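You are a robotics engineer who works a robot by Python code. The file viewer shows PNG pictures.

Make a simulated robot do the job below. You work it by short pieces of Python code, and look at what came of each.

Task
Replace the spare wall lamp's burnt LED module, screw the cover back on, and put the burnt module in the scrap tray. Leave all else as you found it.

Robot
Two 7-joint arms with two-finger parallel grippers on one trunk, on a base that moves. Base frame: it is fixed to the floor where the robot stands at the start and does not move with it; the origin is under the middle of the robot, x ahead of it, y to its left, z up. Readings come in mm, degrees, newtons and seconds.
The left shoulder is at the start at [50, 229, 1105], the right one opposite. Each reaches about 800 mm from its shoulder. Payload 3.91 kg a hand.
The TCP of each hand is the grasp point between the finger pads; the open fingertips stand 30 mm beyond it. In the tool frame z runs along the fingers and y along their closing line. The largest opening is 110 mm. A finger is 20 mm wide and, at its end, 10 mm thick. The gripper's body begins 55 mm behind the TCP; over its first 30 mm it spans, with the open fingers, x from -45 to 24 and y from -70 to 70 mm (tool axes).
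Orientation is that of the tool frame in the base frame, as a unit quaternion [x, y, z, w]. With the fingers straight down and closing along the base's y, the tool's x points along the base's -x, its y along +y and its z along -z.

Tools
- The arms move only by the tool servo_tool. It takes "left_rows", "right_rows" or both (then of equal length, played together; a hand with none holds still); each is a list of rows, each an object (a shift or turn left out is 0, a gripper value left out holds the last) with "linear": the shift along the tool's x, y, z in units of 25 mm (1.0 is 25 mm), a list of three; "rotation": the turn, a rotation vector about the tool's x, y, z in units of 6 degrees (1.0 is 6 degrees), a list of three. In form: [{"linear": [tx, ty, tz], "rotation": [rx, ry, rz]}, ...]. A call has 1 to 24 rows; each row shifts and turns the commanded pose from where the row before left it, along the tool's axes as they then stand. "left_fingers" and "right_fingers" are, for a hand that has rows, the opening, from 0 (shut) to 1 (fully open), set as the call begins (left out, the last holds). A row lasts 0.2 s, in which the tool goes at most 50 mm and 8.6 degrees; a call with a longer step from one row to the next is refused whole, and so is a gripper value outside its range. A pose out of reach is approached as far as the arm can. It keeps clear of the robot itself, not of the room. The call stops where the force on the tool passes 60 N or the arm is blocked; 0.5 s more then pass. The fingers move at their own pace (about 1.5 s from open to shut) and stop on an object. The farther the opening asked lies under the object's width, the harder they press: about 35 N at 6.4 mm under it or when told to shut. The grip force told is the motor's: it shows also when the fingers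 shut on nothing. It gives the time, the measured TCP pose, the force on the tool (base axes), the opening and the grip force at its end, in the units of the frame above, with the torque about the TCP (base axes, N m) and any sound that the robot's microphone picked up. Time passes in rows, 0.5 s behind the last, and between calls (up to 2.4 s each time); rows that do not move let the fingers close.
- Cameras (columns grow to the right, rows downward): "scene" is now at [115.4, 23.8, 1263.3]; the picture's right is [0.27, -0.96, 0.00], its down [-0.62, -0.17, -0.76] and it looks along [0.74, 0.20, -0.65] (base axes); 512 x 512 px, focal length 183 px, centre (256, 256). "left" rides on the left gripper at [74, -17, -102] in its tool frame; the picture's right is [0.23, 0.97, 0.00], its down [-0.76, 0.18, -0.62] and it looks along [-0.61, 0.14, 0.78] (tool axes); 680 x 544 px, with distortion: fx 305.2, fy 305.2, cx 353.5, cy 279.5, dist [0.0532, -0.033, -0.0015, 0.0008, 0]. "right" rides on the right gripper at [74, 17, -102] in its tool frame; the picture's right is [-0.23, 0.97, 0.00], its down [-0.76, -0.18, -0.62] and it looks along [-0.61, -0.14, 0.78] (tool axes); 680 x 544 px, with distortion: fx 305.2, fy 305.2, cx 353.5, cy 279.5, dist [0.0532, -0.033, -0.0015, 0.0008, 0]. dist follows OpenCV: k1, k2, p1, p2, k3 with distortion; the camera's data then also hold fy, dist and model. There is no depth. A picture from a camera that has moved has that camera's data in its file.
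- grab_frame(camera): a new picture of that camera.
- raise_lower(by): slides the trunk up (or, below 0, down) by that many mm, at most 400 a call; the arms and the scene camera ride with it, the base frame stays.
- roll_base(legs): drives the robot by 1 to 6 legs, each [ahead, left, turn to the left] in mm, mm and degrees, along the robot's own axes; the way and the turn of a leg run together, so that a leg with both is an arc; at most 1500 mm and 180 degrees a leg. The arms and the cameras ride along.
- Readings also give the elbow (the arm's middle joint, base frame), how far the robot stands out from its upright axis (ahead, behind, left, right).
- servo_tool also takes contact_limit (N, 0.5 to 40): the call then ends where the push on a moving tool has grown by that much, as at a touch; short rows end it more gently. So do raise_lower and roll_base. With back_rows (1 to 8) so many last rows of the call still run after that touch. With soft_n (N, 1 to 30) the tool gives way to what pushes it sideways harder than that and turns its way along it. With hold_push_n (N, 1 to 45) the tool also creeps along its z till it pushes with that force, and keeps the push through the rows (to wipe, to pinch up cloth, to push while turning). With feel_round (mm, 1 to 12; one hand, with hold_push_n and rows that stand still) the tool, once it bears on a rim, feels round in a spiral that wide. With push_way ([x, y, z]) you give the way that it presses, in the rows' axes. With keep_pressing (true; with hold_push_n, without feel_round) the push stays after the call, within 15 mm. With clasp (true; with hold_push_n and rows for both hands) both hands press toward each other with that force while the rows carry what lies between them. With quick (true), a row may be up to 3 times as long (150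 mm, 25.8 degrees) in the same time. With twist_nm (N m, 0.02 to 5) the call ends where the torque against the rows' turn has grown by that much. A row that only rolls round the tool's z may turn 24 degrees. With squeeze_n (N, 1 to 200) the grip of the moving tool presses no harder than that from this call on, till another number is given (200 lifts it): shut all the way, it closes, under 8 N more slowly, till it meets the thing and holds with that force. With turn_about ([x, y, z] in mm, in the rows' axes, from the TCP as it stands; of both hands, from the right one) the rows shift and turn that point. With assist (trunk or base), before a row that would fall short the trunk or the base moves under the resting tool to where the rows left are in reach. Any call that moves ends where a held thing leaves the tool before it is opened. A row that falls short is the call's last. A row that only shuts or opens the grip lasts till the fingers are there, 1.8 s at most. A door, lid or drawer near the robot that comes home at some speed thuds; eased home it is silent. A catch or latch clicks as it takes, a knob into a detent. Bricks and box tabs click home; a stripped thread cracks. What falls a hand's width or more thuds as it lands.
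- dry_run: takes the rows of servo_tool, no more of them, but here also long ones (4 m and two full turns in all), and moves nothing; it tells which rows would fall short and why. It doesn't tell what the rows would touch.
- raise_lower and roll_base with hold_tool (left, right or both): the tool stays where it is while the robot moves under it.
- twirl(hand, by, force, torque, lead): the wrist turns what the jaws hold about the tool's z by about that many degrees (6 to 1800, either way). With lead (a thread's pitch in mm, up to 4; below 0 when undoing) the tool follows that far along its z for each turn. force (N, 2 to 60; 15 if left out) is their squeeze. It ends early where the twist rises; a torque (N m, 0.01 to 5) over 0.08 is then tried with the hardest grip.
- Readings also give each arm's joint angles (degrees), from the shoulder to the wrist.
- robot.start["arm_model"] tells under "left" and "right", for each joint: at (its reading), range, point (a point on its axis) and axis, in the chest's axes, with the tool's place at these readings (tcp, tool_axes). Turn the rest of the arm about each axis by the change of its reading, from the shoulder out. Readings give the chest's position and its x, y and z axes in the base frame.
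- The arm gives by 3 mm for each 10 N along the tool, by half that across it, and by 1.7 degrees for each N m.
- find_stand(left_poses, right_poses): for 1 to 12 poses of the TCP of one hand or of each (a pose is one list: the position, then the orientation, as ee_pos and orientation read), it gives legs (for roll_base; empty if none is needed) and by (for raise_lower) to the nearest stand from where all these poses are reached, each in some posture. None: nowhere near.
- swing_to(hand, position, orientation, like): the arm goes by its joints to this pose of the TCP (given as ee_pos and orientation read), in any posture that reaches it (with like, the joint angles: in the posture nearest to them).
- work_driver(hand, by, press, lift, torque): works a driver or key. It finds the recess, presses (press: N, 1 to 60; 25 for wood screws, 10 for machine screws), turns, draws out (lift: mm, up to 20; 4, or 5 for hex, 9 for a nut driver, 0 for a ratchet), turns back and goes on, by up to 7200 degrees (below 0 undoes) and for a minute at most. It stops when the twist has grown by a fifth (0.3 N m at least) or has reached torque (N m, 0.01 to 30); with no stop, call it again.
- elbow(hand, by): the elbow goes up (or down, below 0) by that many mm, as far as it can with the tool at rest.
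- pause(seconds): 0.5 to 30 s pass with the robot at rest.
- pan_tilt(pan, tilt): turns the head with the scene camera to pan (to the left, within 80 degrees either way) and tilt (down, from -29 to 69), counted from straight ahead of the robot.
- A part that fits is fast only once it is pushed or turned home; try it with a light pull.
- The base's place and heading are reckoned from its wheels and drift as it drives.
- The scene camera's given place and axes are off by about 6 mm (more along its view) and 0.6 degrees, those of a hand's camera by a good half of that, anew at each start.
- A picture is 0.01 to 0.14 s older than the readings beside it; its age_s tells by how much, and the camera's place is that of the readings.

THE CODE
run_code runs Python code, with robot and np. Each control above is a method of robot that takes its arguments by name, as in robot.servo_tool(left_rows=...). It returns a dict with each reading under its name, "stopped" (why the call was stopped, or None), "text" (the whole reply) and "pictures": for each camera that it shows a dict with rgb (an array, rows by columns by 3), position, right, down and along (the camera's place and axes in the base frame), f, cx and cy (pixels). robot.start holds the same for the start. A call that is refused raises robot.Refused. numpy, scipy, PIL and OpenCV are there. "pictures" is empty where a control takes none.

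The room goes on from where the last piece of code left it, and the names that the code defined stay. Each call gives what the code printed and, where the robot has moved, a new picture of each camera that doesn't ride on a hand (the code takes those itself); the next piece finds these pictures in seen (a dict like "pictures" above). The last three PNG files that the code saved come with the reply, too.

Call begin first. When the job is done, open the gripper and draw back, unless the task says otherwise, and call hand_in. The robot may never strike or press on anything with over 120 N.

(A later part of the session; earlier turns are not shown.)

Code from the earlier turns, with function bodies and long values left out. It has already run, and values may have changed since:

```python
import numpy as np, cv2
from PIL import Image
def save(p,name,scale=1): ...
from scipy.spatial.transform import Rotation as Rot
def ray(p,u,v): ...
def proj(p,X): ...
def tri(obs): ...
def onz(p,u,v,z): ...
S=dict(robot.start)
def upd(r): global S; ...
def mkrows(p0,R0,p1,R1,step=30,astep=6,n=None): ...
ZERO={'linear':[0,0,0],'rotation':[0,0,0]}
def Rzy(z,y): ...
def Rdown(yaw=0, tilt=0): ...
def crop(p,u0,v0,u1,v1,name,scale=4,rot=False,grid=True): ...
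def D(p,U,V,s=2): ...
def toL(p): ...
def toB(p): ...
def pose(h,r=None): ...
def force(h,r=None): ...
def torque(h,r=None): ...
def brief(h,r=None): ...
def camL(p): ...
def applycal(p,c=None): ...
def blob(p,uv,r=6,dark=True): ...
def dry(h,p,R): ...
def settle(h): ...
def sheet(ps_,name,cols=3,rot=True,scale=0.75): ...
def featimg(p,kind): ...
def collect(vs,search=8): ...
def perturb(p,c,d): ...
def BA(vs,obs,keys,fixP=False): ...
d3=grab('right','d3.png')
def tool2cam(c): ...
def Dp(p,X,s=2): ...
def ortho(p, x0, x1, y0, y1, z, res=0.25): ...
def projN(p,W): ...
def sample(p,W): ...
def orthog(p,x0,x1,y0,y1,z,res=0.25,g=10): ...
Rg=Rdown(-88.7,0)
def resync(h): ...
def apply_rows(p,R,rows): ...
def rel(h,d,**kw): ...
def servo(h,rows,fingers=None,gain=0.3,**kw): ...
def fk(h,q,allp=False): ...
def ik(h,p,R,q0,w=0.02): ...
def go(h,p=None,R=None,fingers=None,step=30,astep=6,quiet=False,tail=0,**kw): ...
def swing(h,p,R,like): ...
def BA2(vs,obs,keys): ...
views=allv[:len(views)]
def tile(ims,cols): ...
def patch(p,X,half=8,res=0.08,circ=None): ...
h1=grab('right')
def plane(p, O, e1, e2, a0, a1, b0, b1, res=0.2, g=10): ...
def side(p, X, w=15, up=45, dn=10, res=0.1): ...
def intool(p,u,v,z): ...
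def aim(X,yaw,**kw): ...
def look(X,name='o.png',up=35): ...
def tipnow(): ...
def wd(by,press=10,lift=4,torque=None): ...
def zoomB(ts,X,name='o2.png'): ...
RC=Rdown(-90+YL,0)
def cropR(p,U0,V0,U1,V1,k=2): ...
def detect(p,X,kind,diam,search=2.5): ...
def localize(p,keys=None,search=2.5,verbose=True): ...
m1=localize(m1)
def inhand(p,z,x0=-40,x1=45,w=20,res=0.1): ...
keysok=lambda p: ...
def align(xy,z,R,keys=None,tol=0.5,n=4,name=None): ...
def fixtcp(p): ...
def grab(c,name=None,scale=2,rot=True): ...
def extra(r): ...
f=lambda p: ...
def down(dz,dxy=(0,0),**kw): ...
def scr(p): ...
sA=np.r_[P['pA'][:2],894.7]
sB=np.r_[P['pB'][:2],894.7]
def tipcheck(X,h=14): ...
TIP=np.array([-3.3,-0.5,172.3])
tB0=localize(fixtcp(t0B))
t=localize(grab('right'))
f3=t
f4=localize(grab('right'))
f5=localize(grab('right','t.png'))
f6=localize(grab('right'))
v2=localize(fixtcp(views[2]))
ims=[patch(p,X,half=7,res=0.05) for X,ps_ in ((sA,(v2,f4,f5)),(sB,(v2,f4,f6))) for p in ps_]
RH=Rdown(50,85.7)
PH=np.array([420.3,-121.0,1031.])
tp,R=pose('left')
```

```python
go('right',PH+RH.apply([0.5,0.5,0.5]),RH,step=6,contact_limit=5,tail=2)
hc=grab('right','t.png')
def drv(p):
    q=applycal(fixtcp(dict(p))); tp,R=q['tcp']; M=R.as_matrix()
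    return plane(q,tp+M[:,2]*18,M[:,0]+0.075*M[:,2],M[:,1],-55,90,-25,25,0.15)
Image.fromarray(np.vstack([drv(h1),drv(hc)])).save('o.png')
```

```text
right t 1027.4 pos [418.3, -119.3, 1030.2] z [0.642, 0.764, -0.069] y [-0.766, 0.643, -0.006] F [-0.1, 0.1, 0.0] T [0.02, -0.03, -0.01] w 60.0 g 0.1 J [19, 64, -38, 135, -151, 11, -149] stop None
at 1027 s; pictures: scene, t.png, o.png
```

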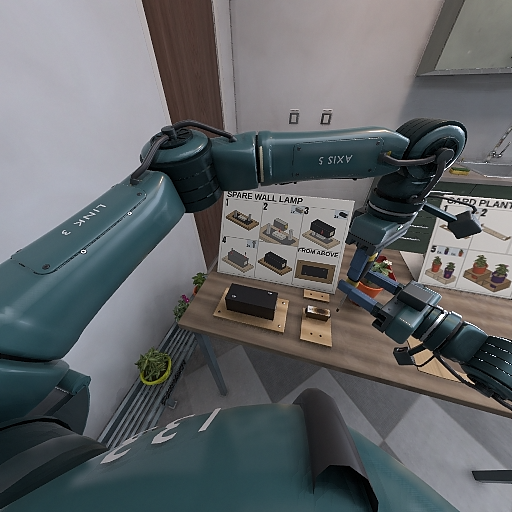

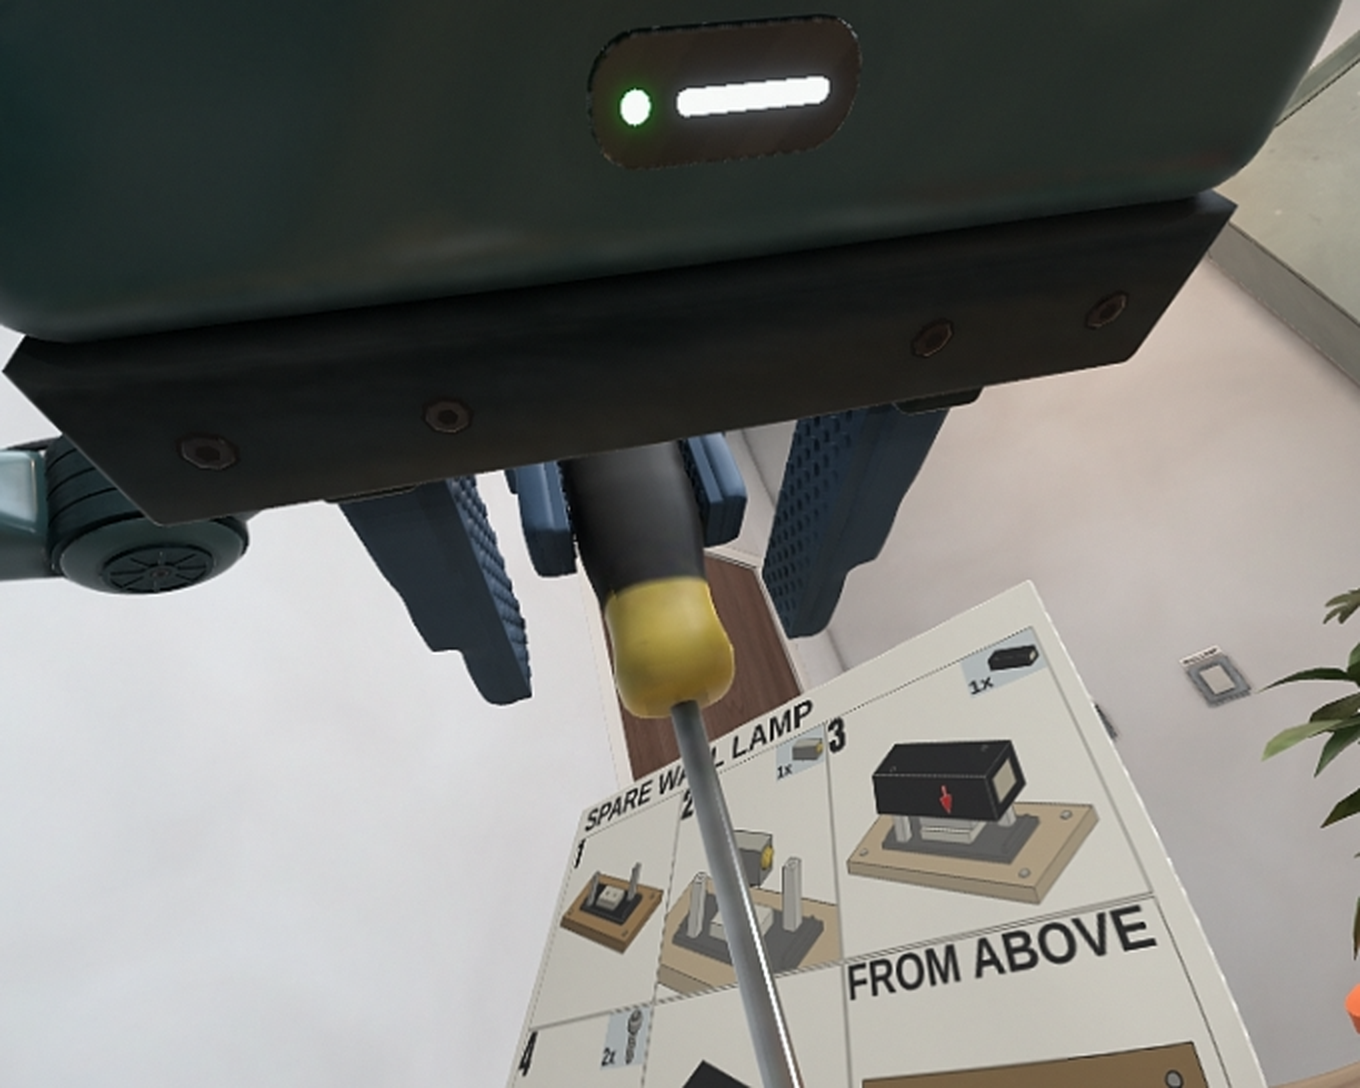

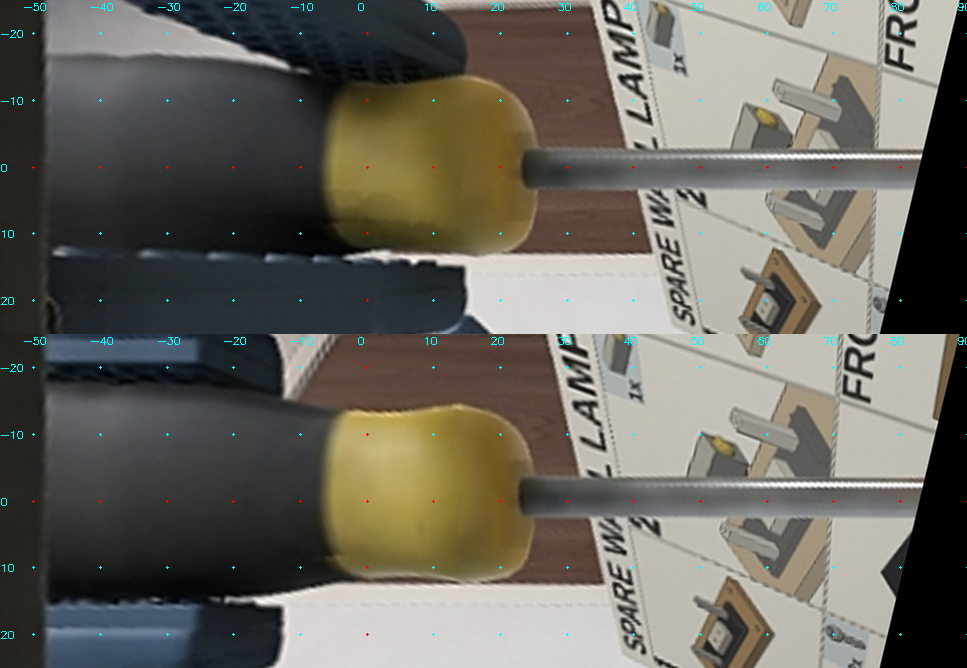

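```python
servo('right',[{'linear':[0,-0.7/25,0]},ZERO],gain=0)
servo('right',[ZERO]*7,fingers=0.0,squeeze_n=200); brief('right'); brief('left')
assert 24<S['right_width']<31 and S['right_gripper_force']>25
servo('left',[ZERO]*5,fingers=0.55); brief('left'); brief('right')
rel('left',[0,0,85],step=12,contact_limit=6,tail=1)
go('left',[350,300,1150],Rdown(20,0),fingers=1.0)
hd=grab('right','t.png'); brief('right')
```

```text
right t 1030.1 pos [419.2, -119.9, 1030.1] z [0.64, 0.765, -0.068] y [-0.767, 0.641, -0.005] F [0.5, -0.6, -0.6] T [0.01, -0.01, -0.01] w 27.0 g 34.9 J [19, 64, -38, 134, -151, 11, -149] stop None
left t 1030.1 pos [430.3, -105.9, 1076.5] z [0.004, 0.0, -1.0] y [-0.769, 0.639, -0.003] F [0.4, -0.4, -0.1] T [0.05, -0.05, 0.04] w 31.7 g 35.4 J [106, -5, -89, 72, -75, 94, -52] stop None
left t 1031.7 pos [431.6, -106.4, 1077.8] z [0.004, 0.0, -1.0] y [-0.769, 0.639, -0.003] F [0.6, -0.5, 0.0] T [-0.01, -0.02, 0.0] w 61.2 g 0.0 J [106, -5, -89, 72, -75, 94, -52] stop None
right t 1031.7 pos [419.2, -119.9, 1029.9] z [0.641, 0.764, -0.072] y [-0.766, 0.643, -0.005] F [-0.9, -0.1, 0.1] T [-0.02, 0.01, -0.02] w 27.0 g 34.9 J [19, 64, -38, 134, -151, 11, -149] stop None
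left t 1035.5 pos [432.8, -105.4, 1163.5] z [0.003, -0.001, -1.0] y [-0.769, 0.639, -0.003] F [-0.2, -0.0, 0.1] T [0.0, -0.01, -0.03] w 61.2 g 0.0 J [113, -8, -84, 62, -71, 103, -56] stop None
left t 1038.7 pos [352.6, 302.2, 1149.0] z [-0.004, -0.001, -1.0] y [-0.342, 0.94, 0.0] F [0.3, -0.5, 0.1] T [0.02, -0.01, 0.02] w 109.7 g 0.0 J [114, 68, -82, 116, -67, 113, -107] stop None
right t 1038.7 pos [419.4, -120.1, 1029.9] z [0.642, 0.763, -0.072] y [-0.765, 0.644, -0.004] F [-0.3, -0.5, 0.6] T [-0.03, -0.02, 0.01] w 27.0 g 35.2 J [19, 64, -38, 134, -151, 11, -149] stop None
at 1039 s; pictures: scene, t.png
```

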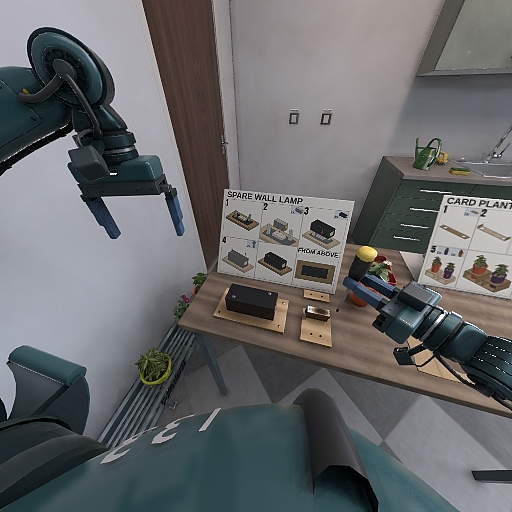

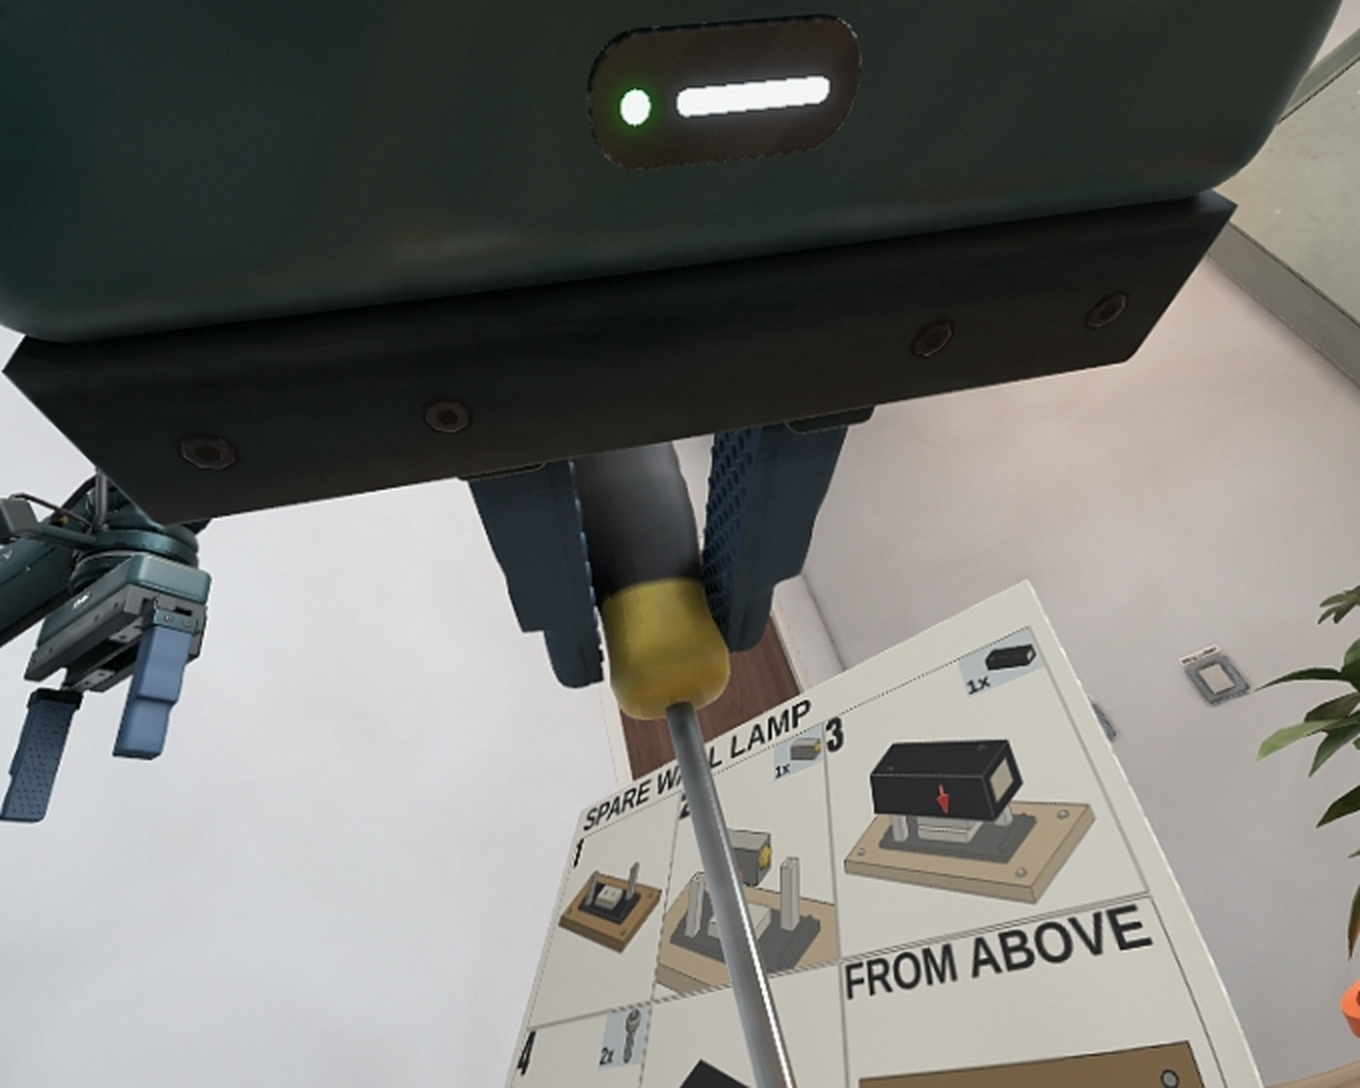

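```python
go('right',[430,-150,1045],Rdown(35,52))
go('right',[430,-300,1060],Rdown(-20,15))
go('right',[440,-420,1000],Rg)
go('right',[460,-420,885],Rg)
go('right',[538.5,-415,875],Rg,step=15)
go('right',[538.5,-406.5,858],Rg,step=6,tail=1)
r=go('right',[538.5,-406.5,846],Rg,step=0.8,contact_limit=3)
he=grab('right','t.png')
```

```text
right t 1040.5 pos [428.6, -149.5, 1044.7] z [0.644, 0.453, -0.616] y [-0.576, 0.817, -0.002] F [0.6, 0.3, -1.0] T [-0.02, 0.02, -0.01] w 26.5 g 35.0 J [49, 61, -44, 138, -125, 66, -145] stop None
right t 1043.1 pos [429.4, -300.1, 1059.3] z [0.248, -0.09, -0.965] y [0.342, 0.94, 0.0] F [0.3, 0.5, -0.8] T [0.01, -0.02, 0.0] w 26.5 g 35.2 J [71, 62, -52, 119, -103, 108, -111] stop None
right t 1046.0 pos [440.1, -420.7, 1000.2] z [-0.002, 0.001, -1.0] y [1.0, 0.021, -0.002] F [-0.9, 0.4, -1.1] T [-0.01, -0.01, 0.01] w 26.5 g 35.2 J [64, 71, -53, 97, -97, 103, -68] stop None
right t 1047.3 pos [458.7, -418.9, 885.0] z [0.0, -0.003, -1.0] y [1.0, 0.029, 0.0] F [-0.9, 0.3, -0.5] T [-0.02, 0.01, -0.03] w 26.5 g 34.9 J [55, 67, -59, 91, -103, 88, -71] stop None
right t 1048.9 pos [539.2, -415.5, 874.0] z [0.0, -0.003, -1.0] y [1.0, 0.029, 0.0] F [-0.6, -0.4, -0.7] T [0.01, 0.0, 0.03] w 26.5 g 35.1 J [62, 51, -61, 67, -108, 90, -80] stop None
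right t 1050.1 pos [540.0, -406.1, 857.9] z [-0.001, -0.002, -1.0] y [1.0, 0.017, -0.001] F [0.4, -0.0, -0.5] T [-0.03, -0.01, -0.01] w 26.5 g 34.6 J [61, 50, -61, 67, -109, 88, -78] stop None
right t 1052.2 pos [539.1, -404.4, 854.1] z [0.0, 0.0, -1.0] y [1.0, 0.017, 0.0] F [-0.7, -0.5, -0.2] T [0.04, 0.04, -0.01] w 27.0 g 35.0 J [61, 50, -61, 67, -109, 88, -78] stop stopped in row 8 (right hand): the force on the tool changed by as much as was asked; the commanded pose now lies on the row's line, as far along as the tool got
at 1052 s; pictures: scene, t.png
```

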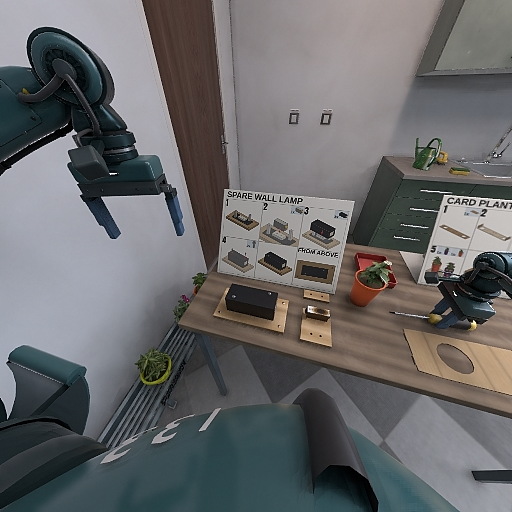

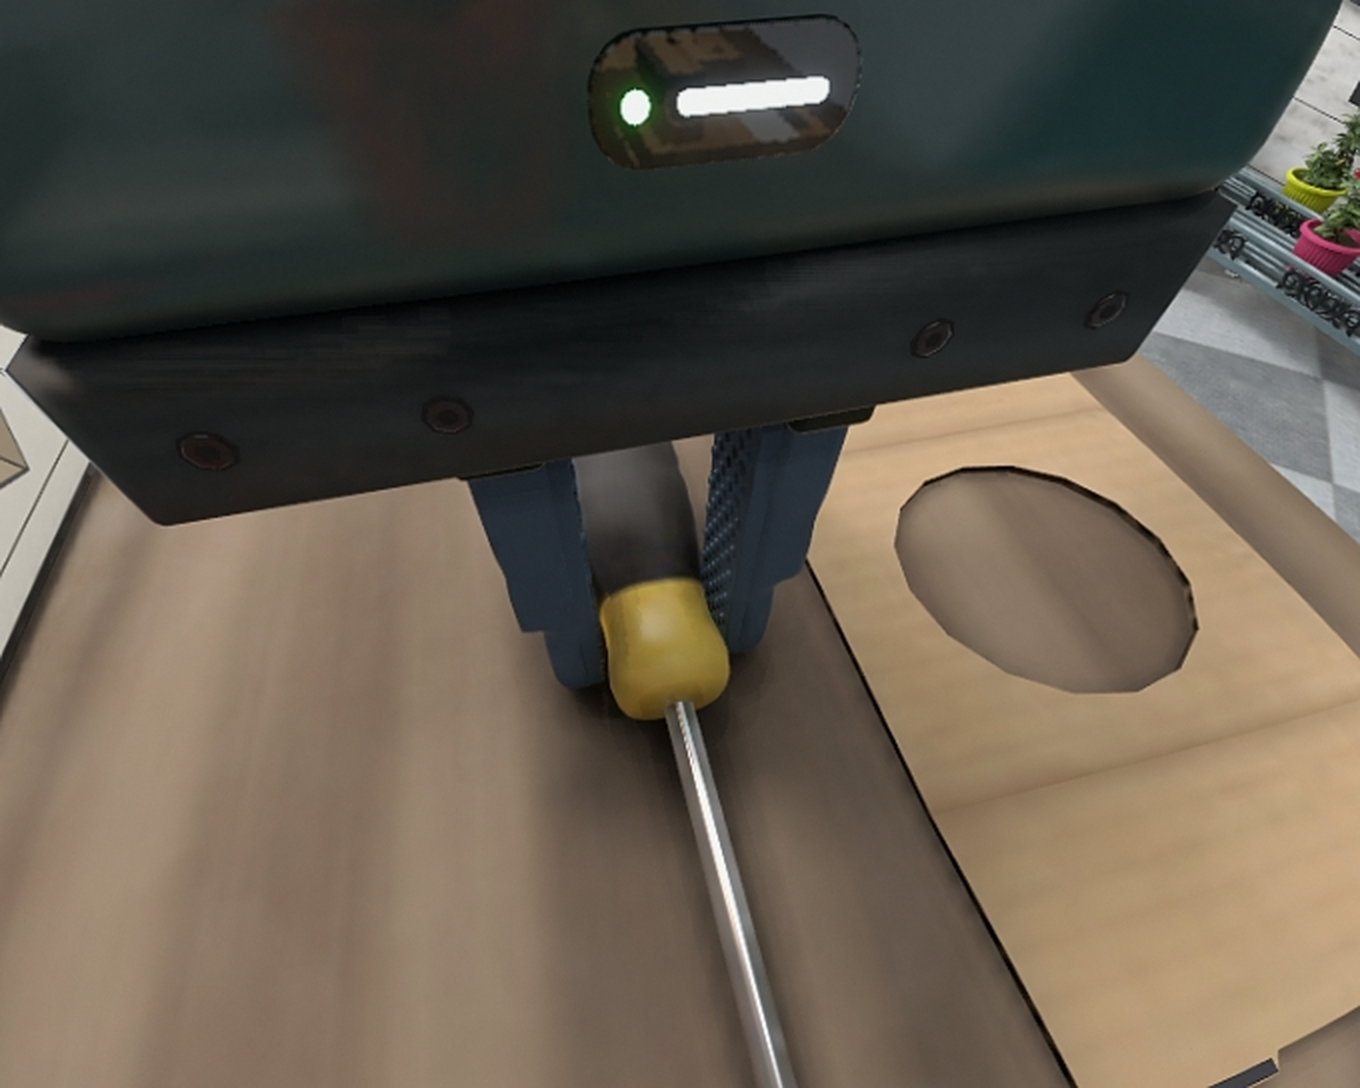

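```python
r=down(2.0)
servo('right',[ZERO]*3,fingers=0.32); servo('right',[ZERO]*3,fingers=0.45); resync('right'); brief('right')
rel('right',[0,0,30],step=8); go('right',[535,-385,970],Rg,tail=2)
d4=grab('right')
Image.fromarray(np.vstack([orthog(p,505,575,-510,-270,830,0.25) for p in (d3,d4)])).save('o.png')
go('right',[520,-370,1060],Rdown(0,0),fingers=1.0)
go('right',[600,-330,1050],Rdown(20,15),tail=2)
y1=grab('right','t.png')
```

```text
right t 1053.3 pos [539.1, -404.4, 854.1] z [0.0, 0.0, -1.0] y [1.0, 0.017, 0.0] F [0.1, -0.2, 1.3] T [0.01, 0.0, 0.0] w 27.0 g 35.4 J [61, 50, -61, 67, -109, 88, -78] stop None
right t 1055.3 pos [538.3, -405.9, 852.6] z [0.0, 0.0, -1.0] y [1.0, 0.017, 0.0] F [-0.5, -1.0, -0.1] T [-0.01, -0.02, 0.0] w 49.1 g 0.0 J [60, 50, -61, 67, -109, 88, -78] stop None
right t 1056.5 pos [539.0, -404.9, 882.3] z [0.002, -0.001, -1.0] y [1.0, 0.017, 0.002] F [0.5, 0.6, -0.2] T [-0.03, 0.03, -0.01] w 49.1 g 0.1 J [63, 51, -61, 69, -108, 91, -77] stop None
right t 1057.5 pos [534.6, -385.8, 970.2] z [0.003, 0.0, -1.0] y [1.0, 0.024, 0.003] F [-0.5, -0.0, 0.0] T [-0.03, -0.02, 0.0] w 49.1 g 0.1 J [71, 52, -59, 76, -106, 102, -72] stop None
right t 1061.0 pos [521.0, -370.1, 1059.8] z [-0.0, 0.002, -1.0] y [-0.002, 1.0, 0.002] F [-0.3, -0.3, 0.1] T [0.03, 0.02, -0.03] w 109.5 g 0.0 J [88, 54, -71, 78, -94, 107, -156] stop None
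right t 1062.5 pos [582.9, -338.3, 1053.5] z [0.198, 0.067, -0.978] y [-0.278, 0.96, 0.009] F [0.2, 0.4, 0.4] T [-0.02, -0.01, -0.02] w 109.5 g 0.0 J [95, 49, -83, 73, -91, 89, -173] stop None
178.8]
right hand out of reach, approached as far as the arm can: row 5 (row 5: joint 7 at its end (1 is at the shoulder); short by 19.0 mm and 5.0 degrees)
right joints allow a turn about the tool's z of: [340.0, 0.0]
trunk travel left (down, up): [-380.0, 123.0]
robot x, y, heading: [123.3, 114.5, -11.6]
stands out: [617.0, 295.0, 574.0, 512.0]
chest position: [123.0, 109.9, 1163.0]
chest axes: [[0.9802, -0.1978, 0.0002], [0.1978, 0.9802, 0.0], [-0.0002, 0.0, 1.0]]
head pan, tilt: [15.4, 40.3]
Traceback (most recent call last):
  File "code88", line 8, in <module>
    go('right',[600,-330,1050],Rdown(20,15),tail=2)
    ~~^^^^^^^^^^^^^^^^^^^^^^^^^^^^^^^^^^^^^^^^^^^^^
  File "code21", line 12, in go
    brief(h); print(r['text'][-500:]); raise RuntimeError('short')
                                       ^^^^^^^^^^^^^^^^^^^^^^^^^^^
RuntimeError: short
at 1063 s; pictures: scene, o.png
```

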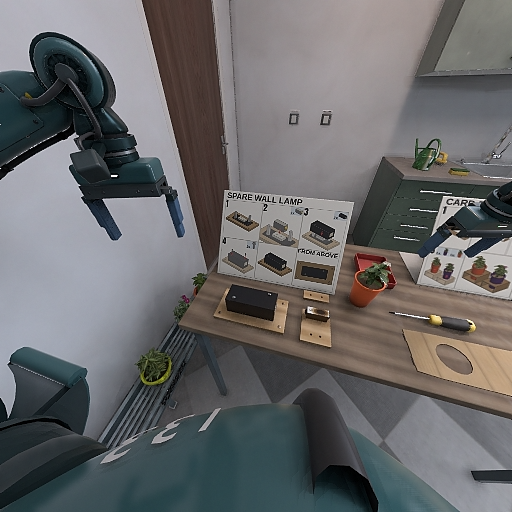

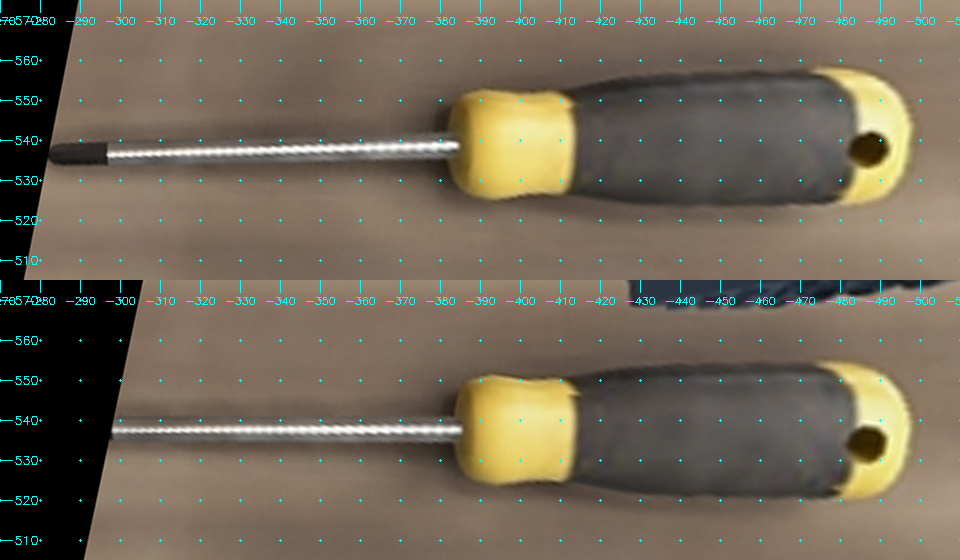

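```python
resync('right')
y1=grab('right','t.png')
go('right',[640,-290,1070],Rdown(0,15),tail=2)
y2=grab('right','t2.png')
Image.fromarray(np.hstack([orthog(p,500,820,-420,-120,846,0.5,g=20) for p in (y1,y2)])).save('o.png')
```

```text
right t 1063.7 pos [638.6, -291.6, 1068.6] z [0.257, -0.0, -0.966] y [0.001, 1.0, 0.0] F [0.2, 0.2, -0.5] T [-0.01, -0.01, -0.01] w 109.5 g 0.0 J [97, 36, -84, 59, -96, 88, -156] stop None
at 1064 s; pictures: scene, t.png, t2.png, o.png
```

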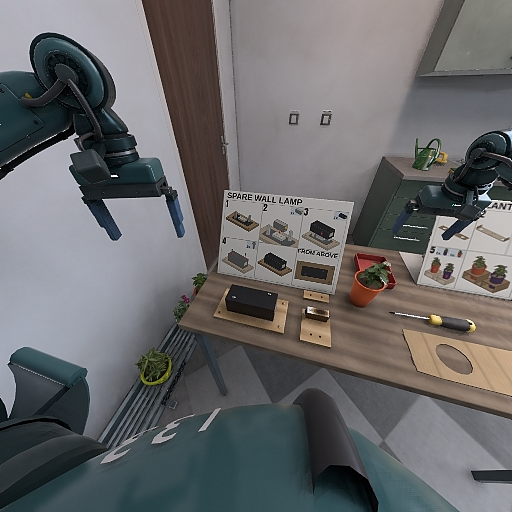

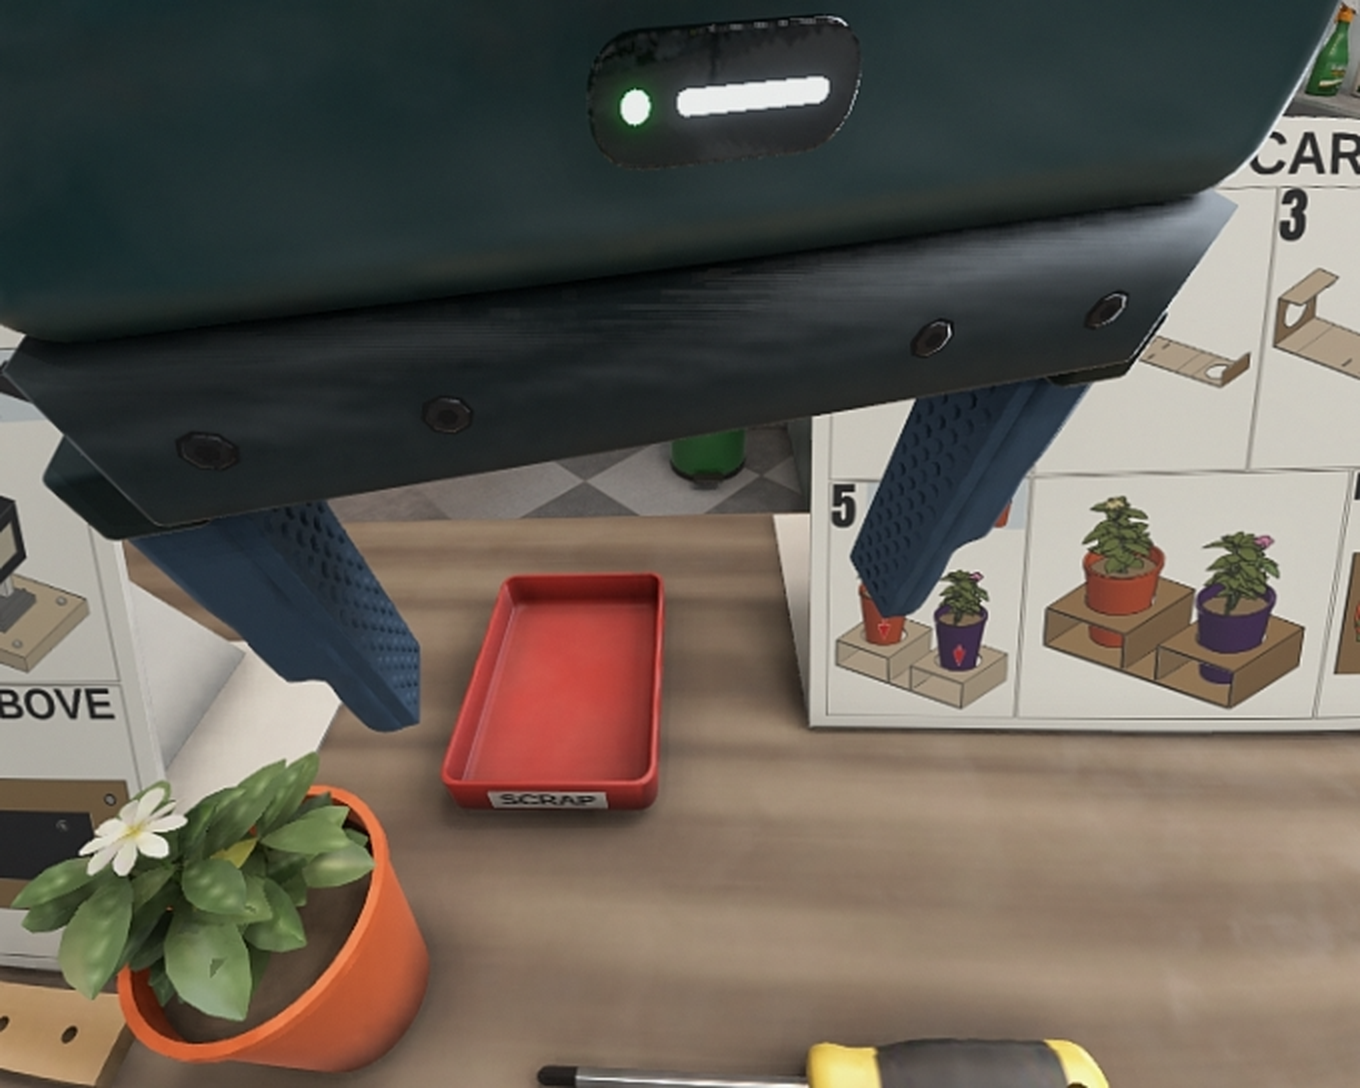

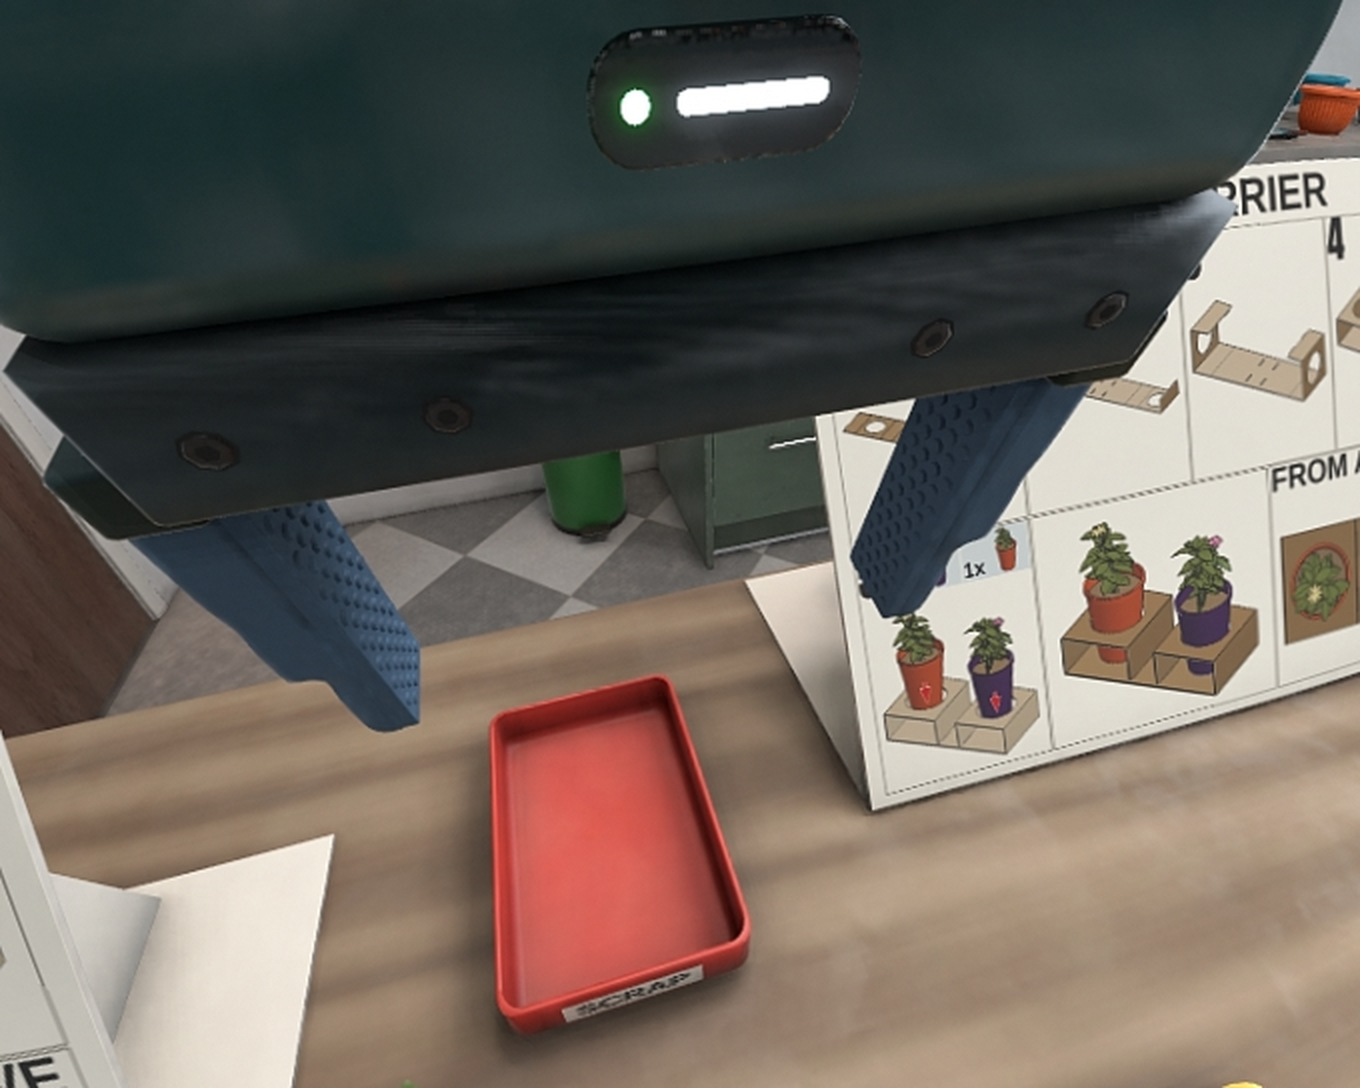

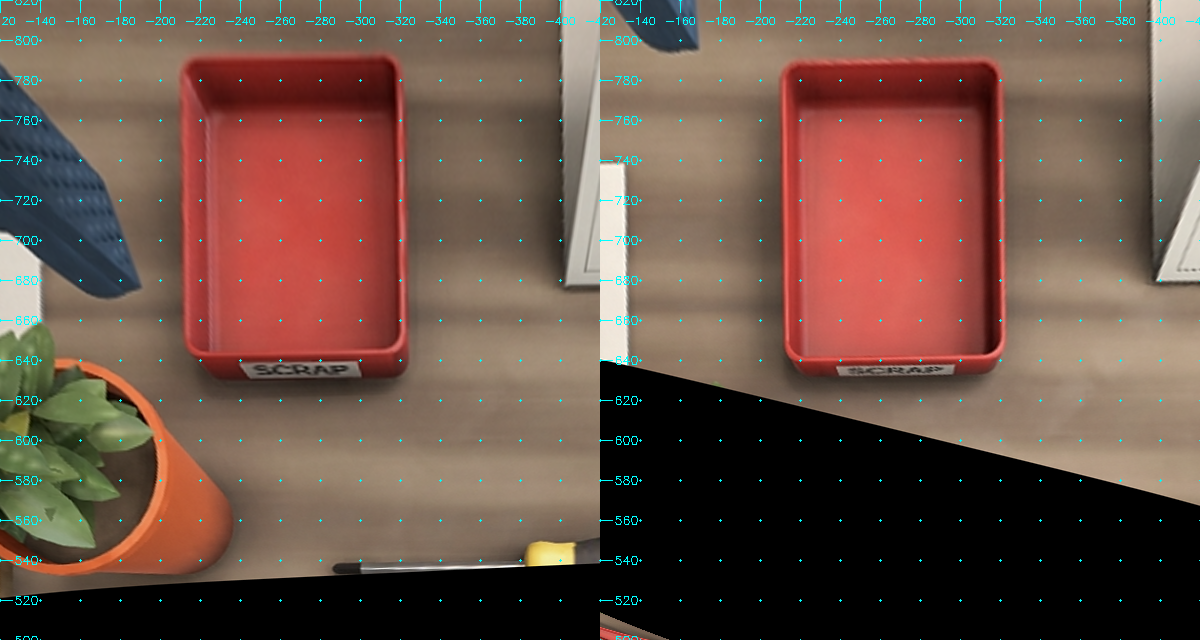

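```python
go('right',[470,-330,1070],Rdown(-20,0))
go('right',[430,-200,1050],Rdown(-60,0))
go('right',[440,-80,990],RC,fingers=0.36)
go('right',[456.2,-66.8,910],RC,step=15,tail=2)
p=localize(grab('right'),keys=['bL','bR','r1','r2'])
go('right',[456.2,-66.8,871],RC,step=5,contact_limit=5,tail=2)
servo('right',[ZERO]*6,fingers=0.0); brief('right')
rel('right',[0,0,15],step=2,contact_limit=15); rel('right',[0,0,100],step=15,tail=1)
p=grab('right','t.png')
go('right',[400,-330,1040],RC)
```

```text
right t 1065.3 pos [471.3, -331.3, 1066.9] z [-0.0, -0.004, -1.0] y [0.339, 0.941, -0.004] F [0.6, 0.4, 0.8] T [0.04, 0.01, 0.0] w 109.5 g 0.1 J [98, 60, -84, 95, -85, 103, -124] stop None
right t 1067.1 pos [431.1, -199.2, 1049.3] z [-0.001, -0.006, -1.0] y [0.868, 0.497, -0.004] F [-0.1, 0.6, 0.3] T [0.02, -0.02, -0.01] w 109.5 g 0.1 J [98, 48, -86, 108, -82, 98, -59] stop None
right t 1068.6 pos [441.6, -80.8, 990.8] z [-0.004, -0.002, -1.0] y [1.0, 0.005, -0.004] F [0.7, 0.0, 0.3] T [0.03, 0.01, 0.01] w 39.8 g 0.0 J [92, 29, -90, 101, -88, 91, -18] stop None
right t 1070.3 pos [456.1, -65.8, 910.1] z [0.004, 0.002, -1.0] y [1.0, 0.017, 0.004] F [-0.0, 0.5, 0.6] T [0.0, -0.02, -0.01] w 39.8 g 0.0 J [86, 25, -95, 95, -95, 83, -20] stop None
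loc ['bL', 'bR'] tcp [456.96 -66.81 910.72] d [-0.99 -1.13  0.14] [-0.02  0.02 -0.03] res 0.07
right t 1072.5 pos [456.8, -66.4, 870.9] z [0.003, 0.0, -1.0] y [1.0, 0.017, 0.003] F [-1.1, -0.0, 0.2] T [-0.03, 0.01, -0.02] w 39.8 g 0.1 J [82, 24, -98, 93, -98, 80, -20] stop None
right t 1074.3 pos [456.3, -66.4, 871.0] z [0.003, 0.0, -1.0] y [1.0, 0.009, 0.003] F [-2.0, -1.0, -0.1] T [0.01, 0.08, 0.0] w 20.9 g 34.5 J [82, 24, -98, 93, -98, 80, -20] stop None
right t 1076.2 pos [457.0, -64.7, 886.9] z [0.003, 0.0, -1.0] y [1.0, 0.008, 0.003] F [0.0, -0.2, -1.0] T [0.0, 0.04, 0.0] w 20.9 g 35.1 J [83, 24, -97, 94, -97, 81, -20] stop None
right t 1078.2 pos [457.9, -68.3, 987.6] z [0.003, 0.0, -1.0] y [1.0, 0.008, 0.003] F [0.6, 0.4, -0.6] T [-0.01, 0.01, 0.02] w 20.9 g 35.2 J [92, 25, -90, 96, -88, 91, -20] stop None
right t 1080.7 pos [398.1, -332.9, 1039.8] z [-0.003, 0.005, -1.0] y [1.0, 0.008, -0.003] F [-0.4, 0.9, 0.0] T [-0.01, -0.01, 0.0] w 20.7 g 35.2 J [98, 72, -87, 113, -83, 99, -48] stop None
at 1081 s; pictures: scene, t.png
```

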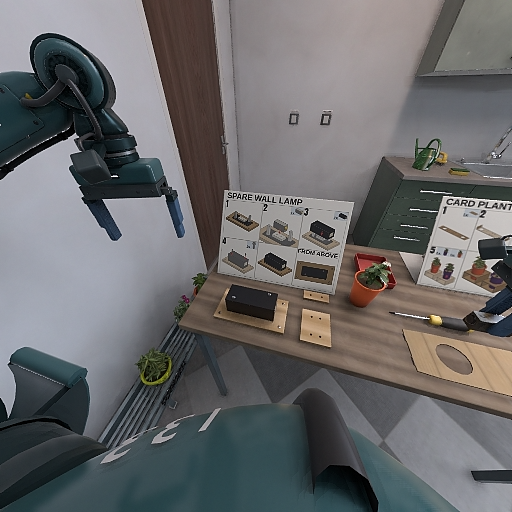

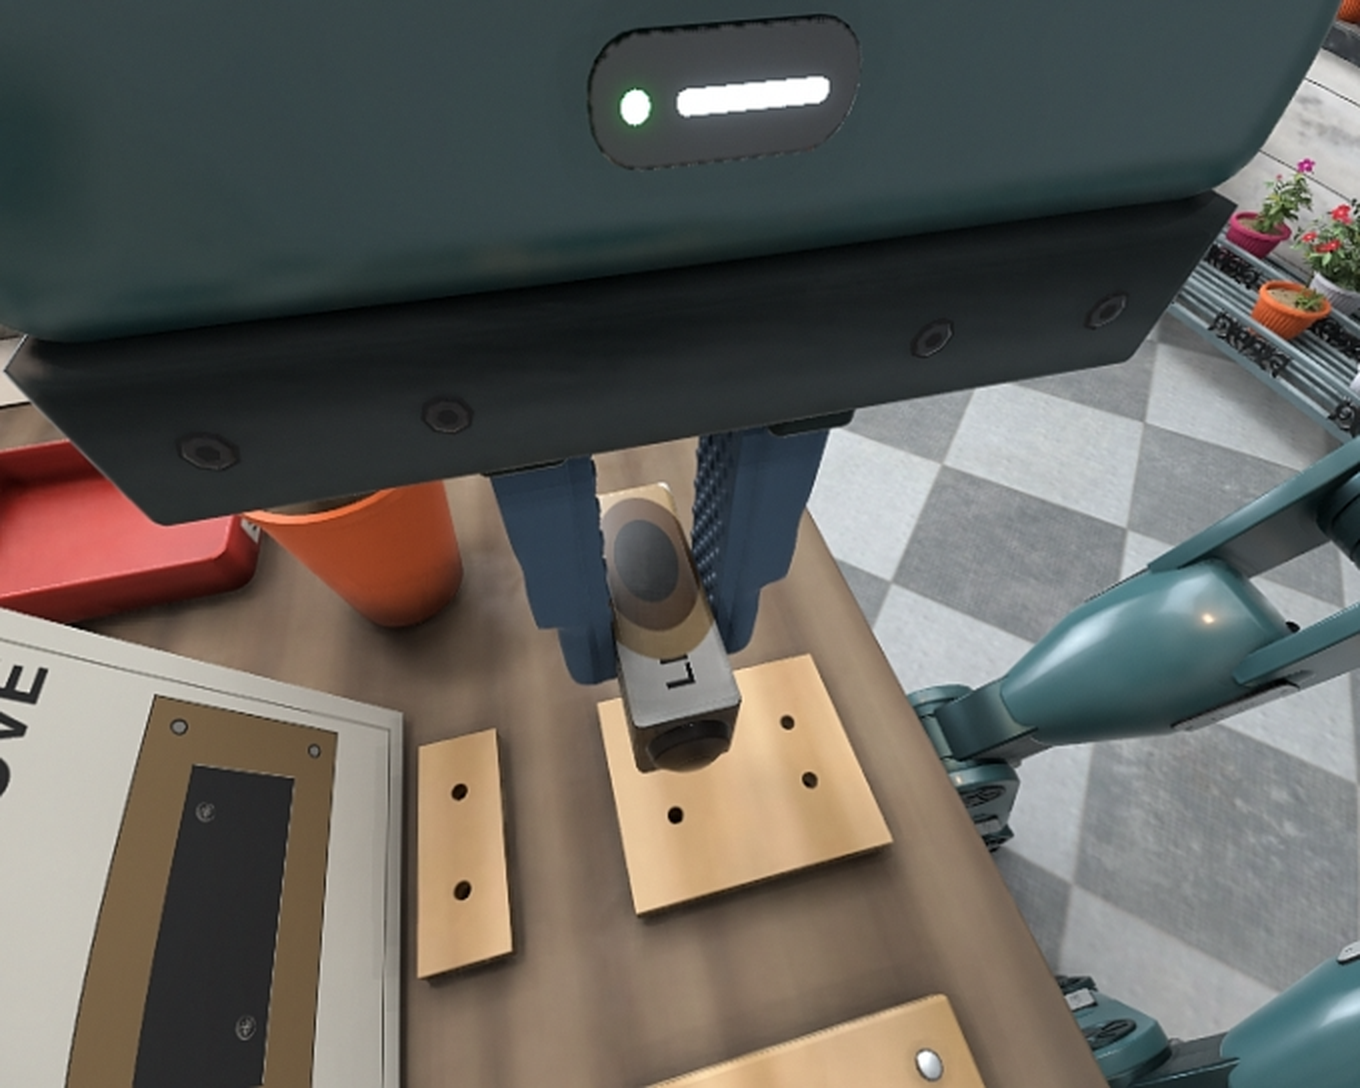

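```python
print('knee',tri([D(m1,985,805),D(views[2],935,1000)]))
r=upd(robot.roll_base(legs=[[0,-100,0],[75,0,0]])); resync('left'); resync('right'); print(r['stopped'],r['robot x, y, heading'],toL(r['chest position'])); extra(r); brief('right'); brief('left')
RT=Rot.from_euler('y',-10,degrees=True)*RC
print(RT.as_matrix()[:,2])
q=np.array(S['right_joint angles'])
for Pq in ([700,-270,1000],[700,-270,870]):
    qq,e=ik('right',np.array(Pq,float),RT,q); print(qq,e,fk('right',qq,True)[3],fk('right',qq,True)[5])
```

```text
knee (array([ 400.2 ,  136.61, 1086.64]), [71.92, 71.92])
None [180.6, -2.1, -11.5] [  78.23  -99.6  1164.8 ]
right t 1083.1 pos [475.3, -432.0, 1039.2] z [-0.003, 0.003, -1.0] y [1.0, 0.017, -0.003] F [0.1, -0.2, 0.4] T [-0.01, 0.02, -0.02] w 20.7 g 34.8 J [98, 72, -87, 113, -83, 99, -49] stop None
left t 1083.1 pos [429.6, 201.7, 1149.9] z [-0.004, -0.001, -1.0] y [-0.34, 0.94, 0.0] F [0.2, -0.2, -0.1] T [-0.03, 0.0, -0.01] w 109.7 g 0.1 J [113, 68, -81, 116, -68, 112, -107] stop None
[ 0.17  0.   -0.98]
[ 92.74  24.52 -90.66  62.48 -94.21  83.68 -52.44] 0.016660060090478424 [ 418.41 -438.82 1178.27] [ 667.02 -270.   1187.12]
[ 80.71  22.48 -94.12  58.21 -99.61  70.98 -52.67] 0.01746584657879056 [ 418.34 -428.45 1115.73] [ 667.02 -270.   1057.12]
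at 1083 s; pictures: scene
```

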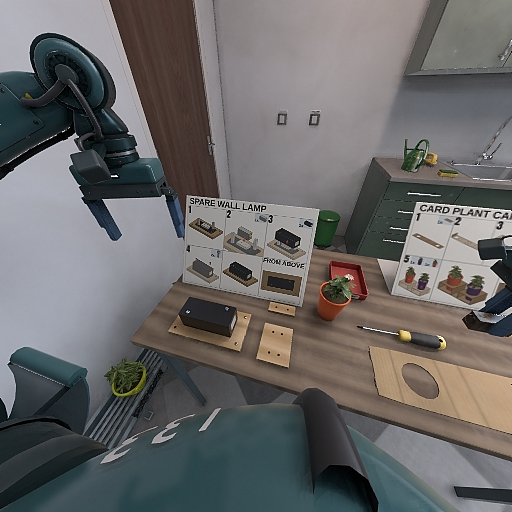

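```python
go('right',[610,-335,1050],RT)
go('right',[705,-270,1020],RT,step=20)
go('right',[705,-270,950],RT,step=12,contact_limit=5,tail=2)
z1=grab('right','t.png')
Image.fromarray(orthog(z1,560,820,-400,-170,850,0.35,g=20)).save('o.png'); print(toL(S['right_elbow']))
```

```text
right t 1084.8 pos [610.6, -335.0, 1050.2] z [0.176, -0.002, -0.984] y [0.984, 0.005, 0.176] F [0.8, 0.2, -0.6] T [0.01, 0.01, 0.02] w 20.7 g 35.3 J [97, 45, -87, 91, -92, 91, -45] stop None
right t 1086.5 pos [705.0, -269.5, 1019.5] z [0.17, 0.004, -0.986] y [0.985, 0.014, 0.17] F [0.4, 0.2, -0.2] T [0.02, 0.01, 0.03] w 20.7 g 35.4 J [94, 23, -88, 59, -94, 86, -54] stop None
right t 1089.8 pos [706.0, -269.4, 950.0] z [0.17, 0.004, -0.986] y [0.985, 0.014, 0.17] F [0.2, 0.1, -1.0] T [0.0, -0.02, 0.03] w 20.7 g 34.8 J [87, 23, -90, 59, -97, 80, -54] stop None
[ 422.   -429.49 1151.4 ]
at 1090 s; pictures: scene, t.png, o.png
```

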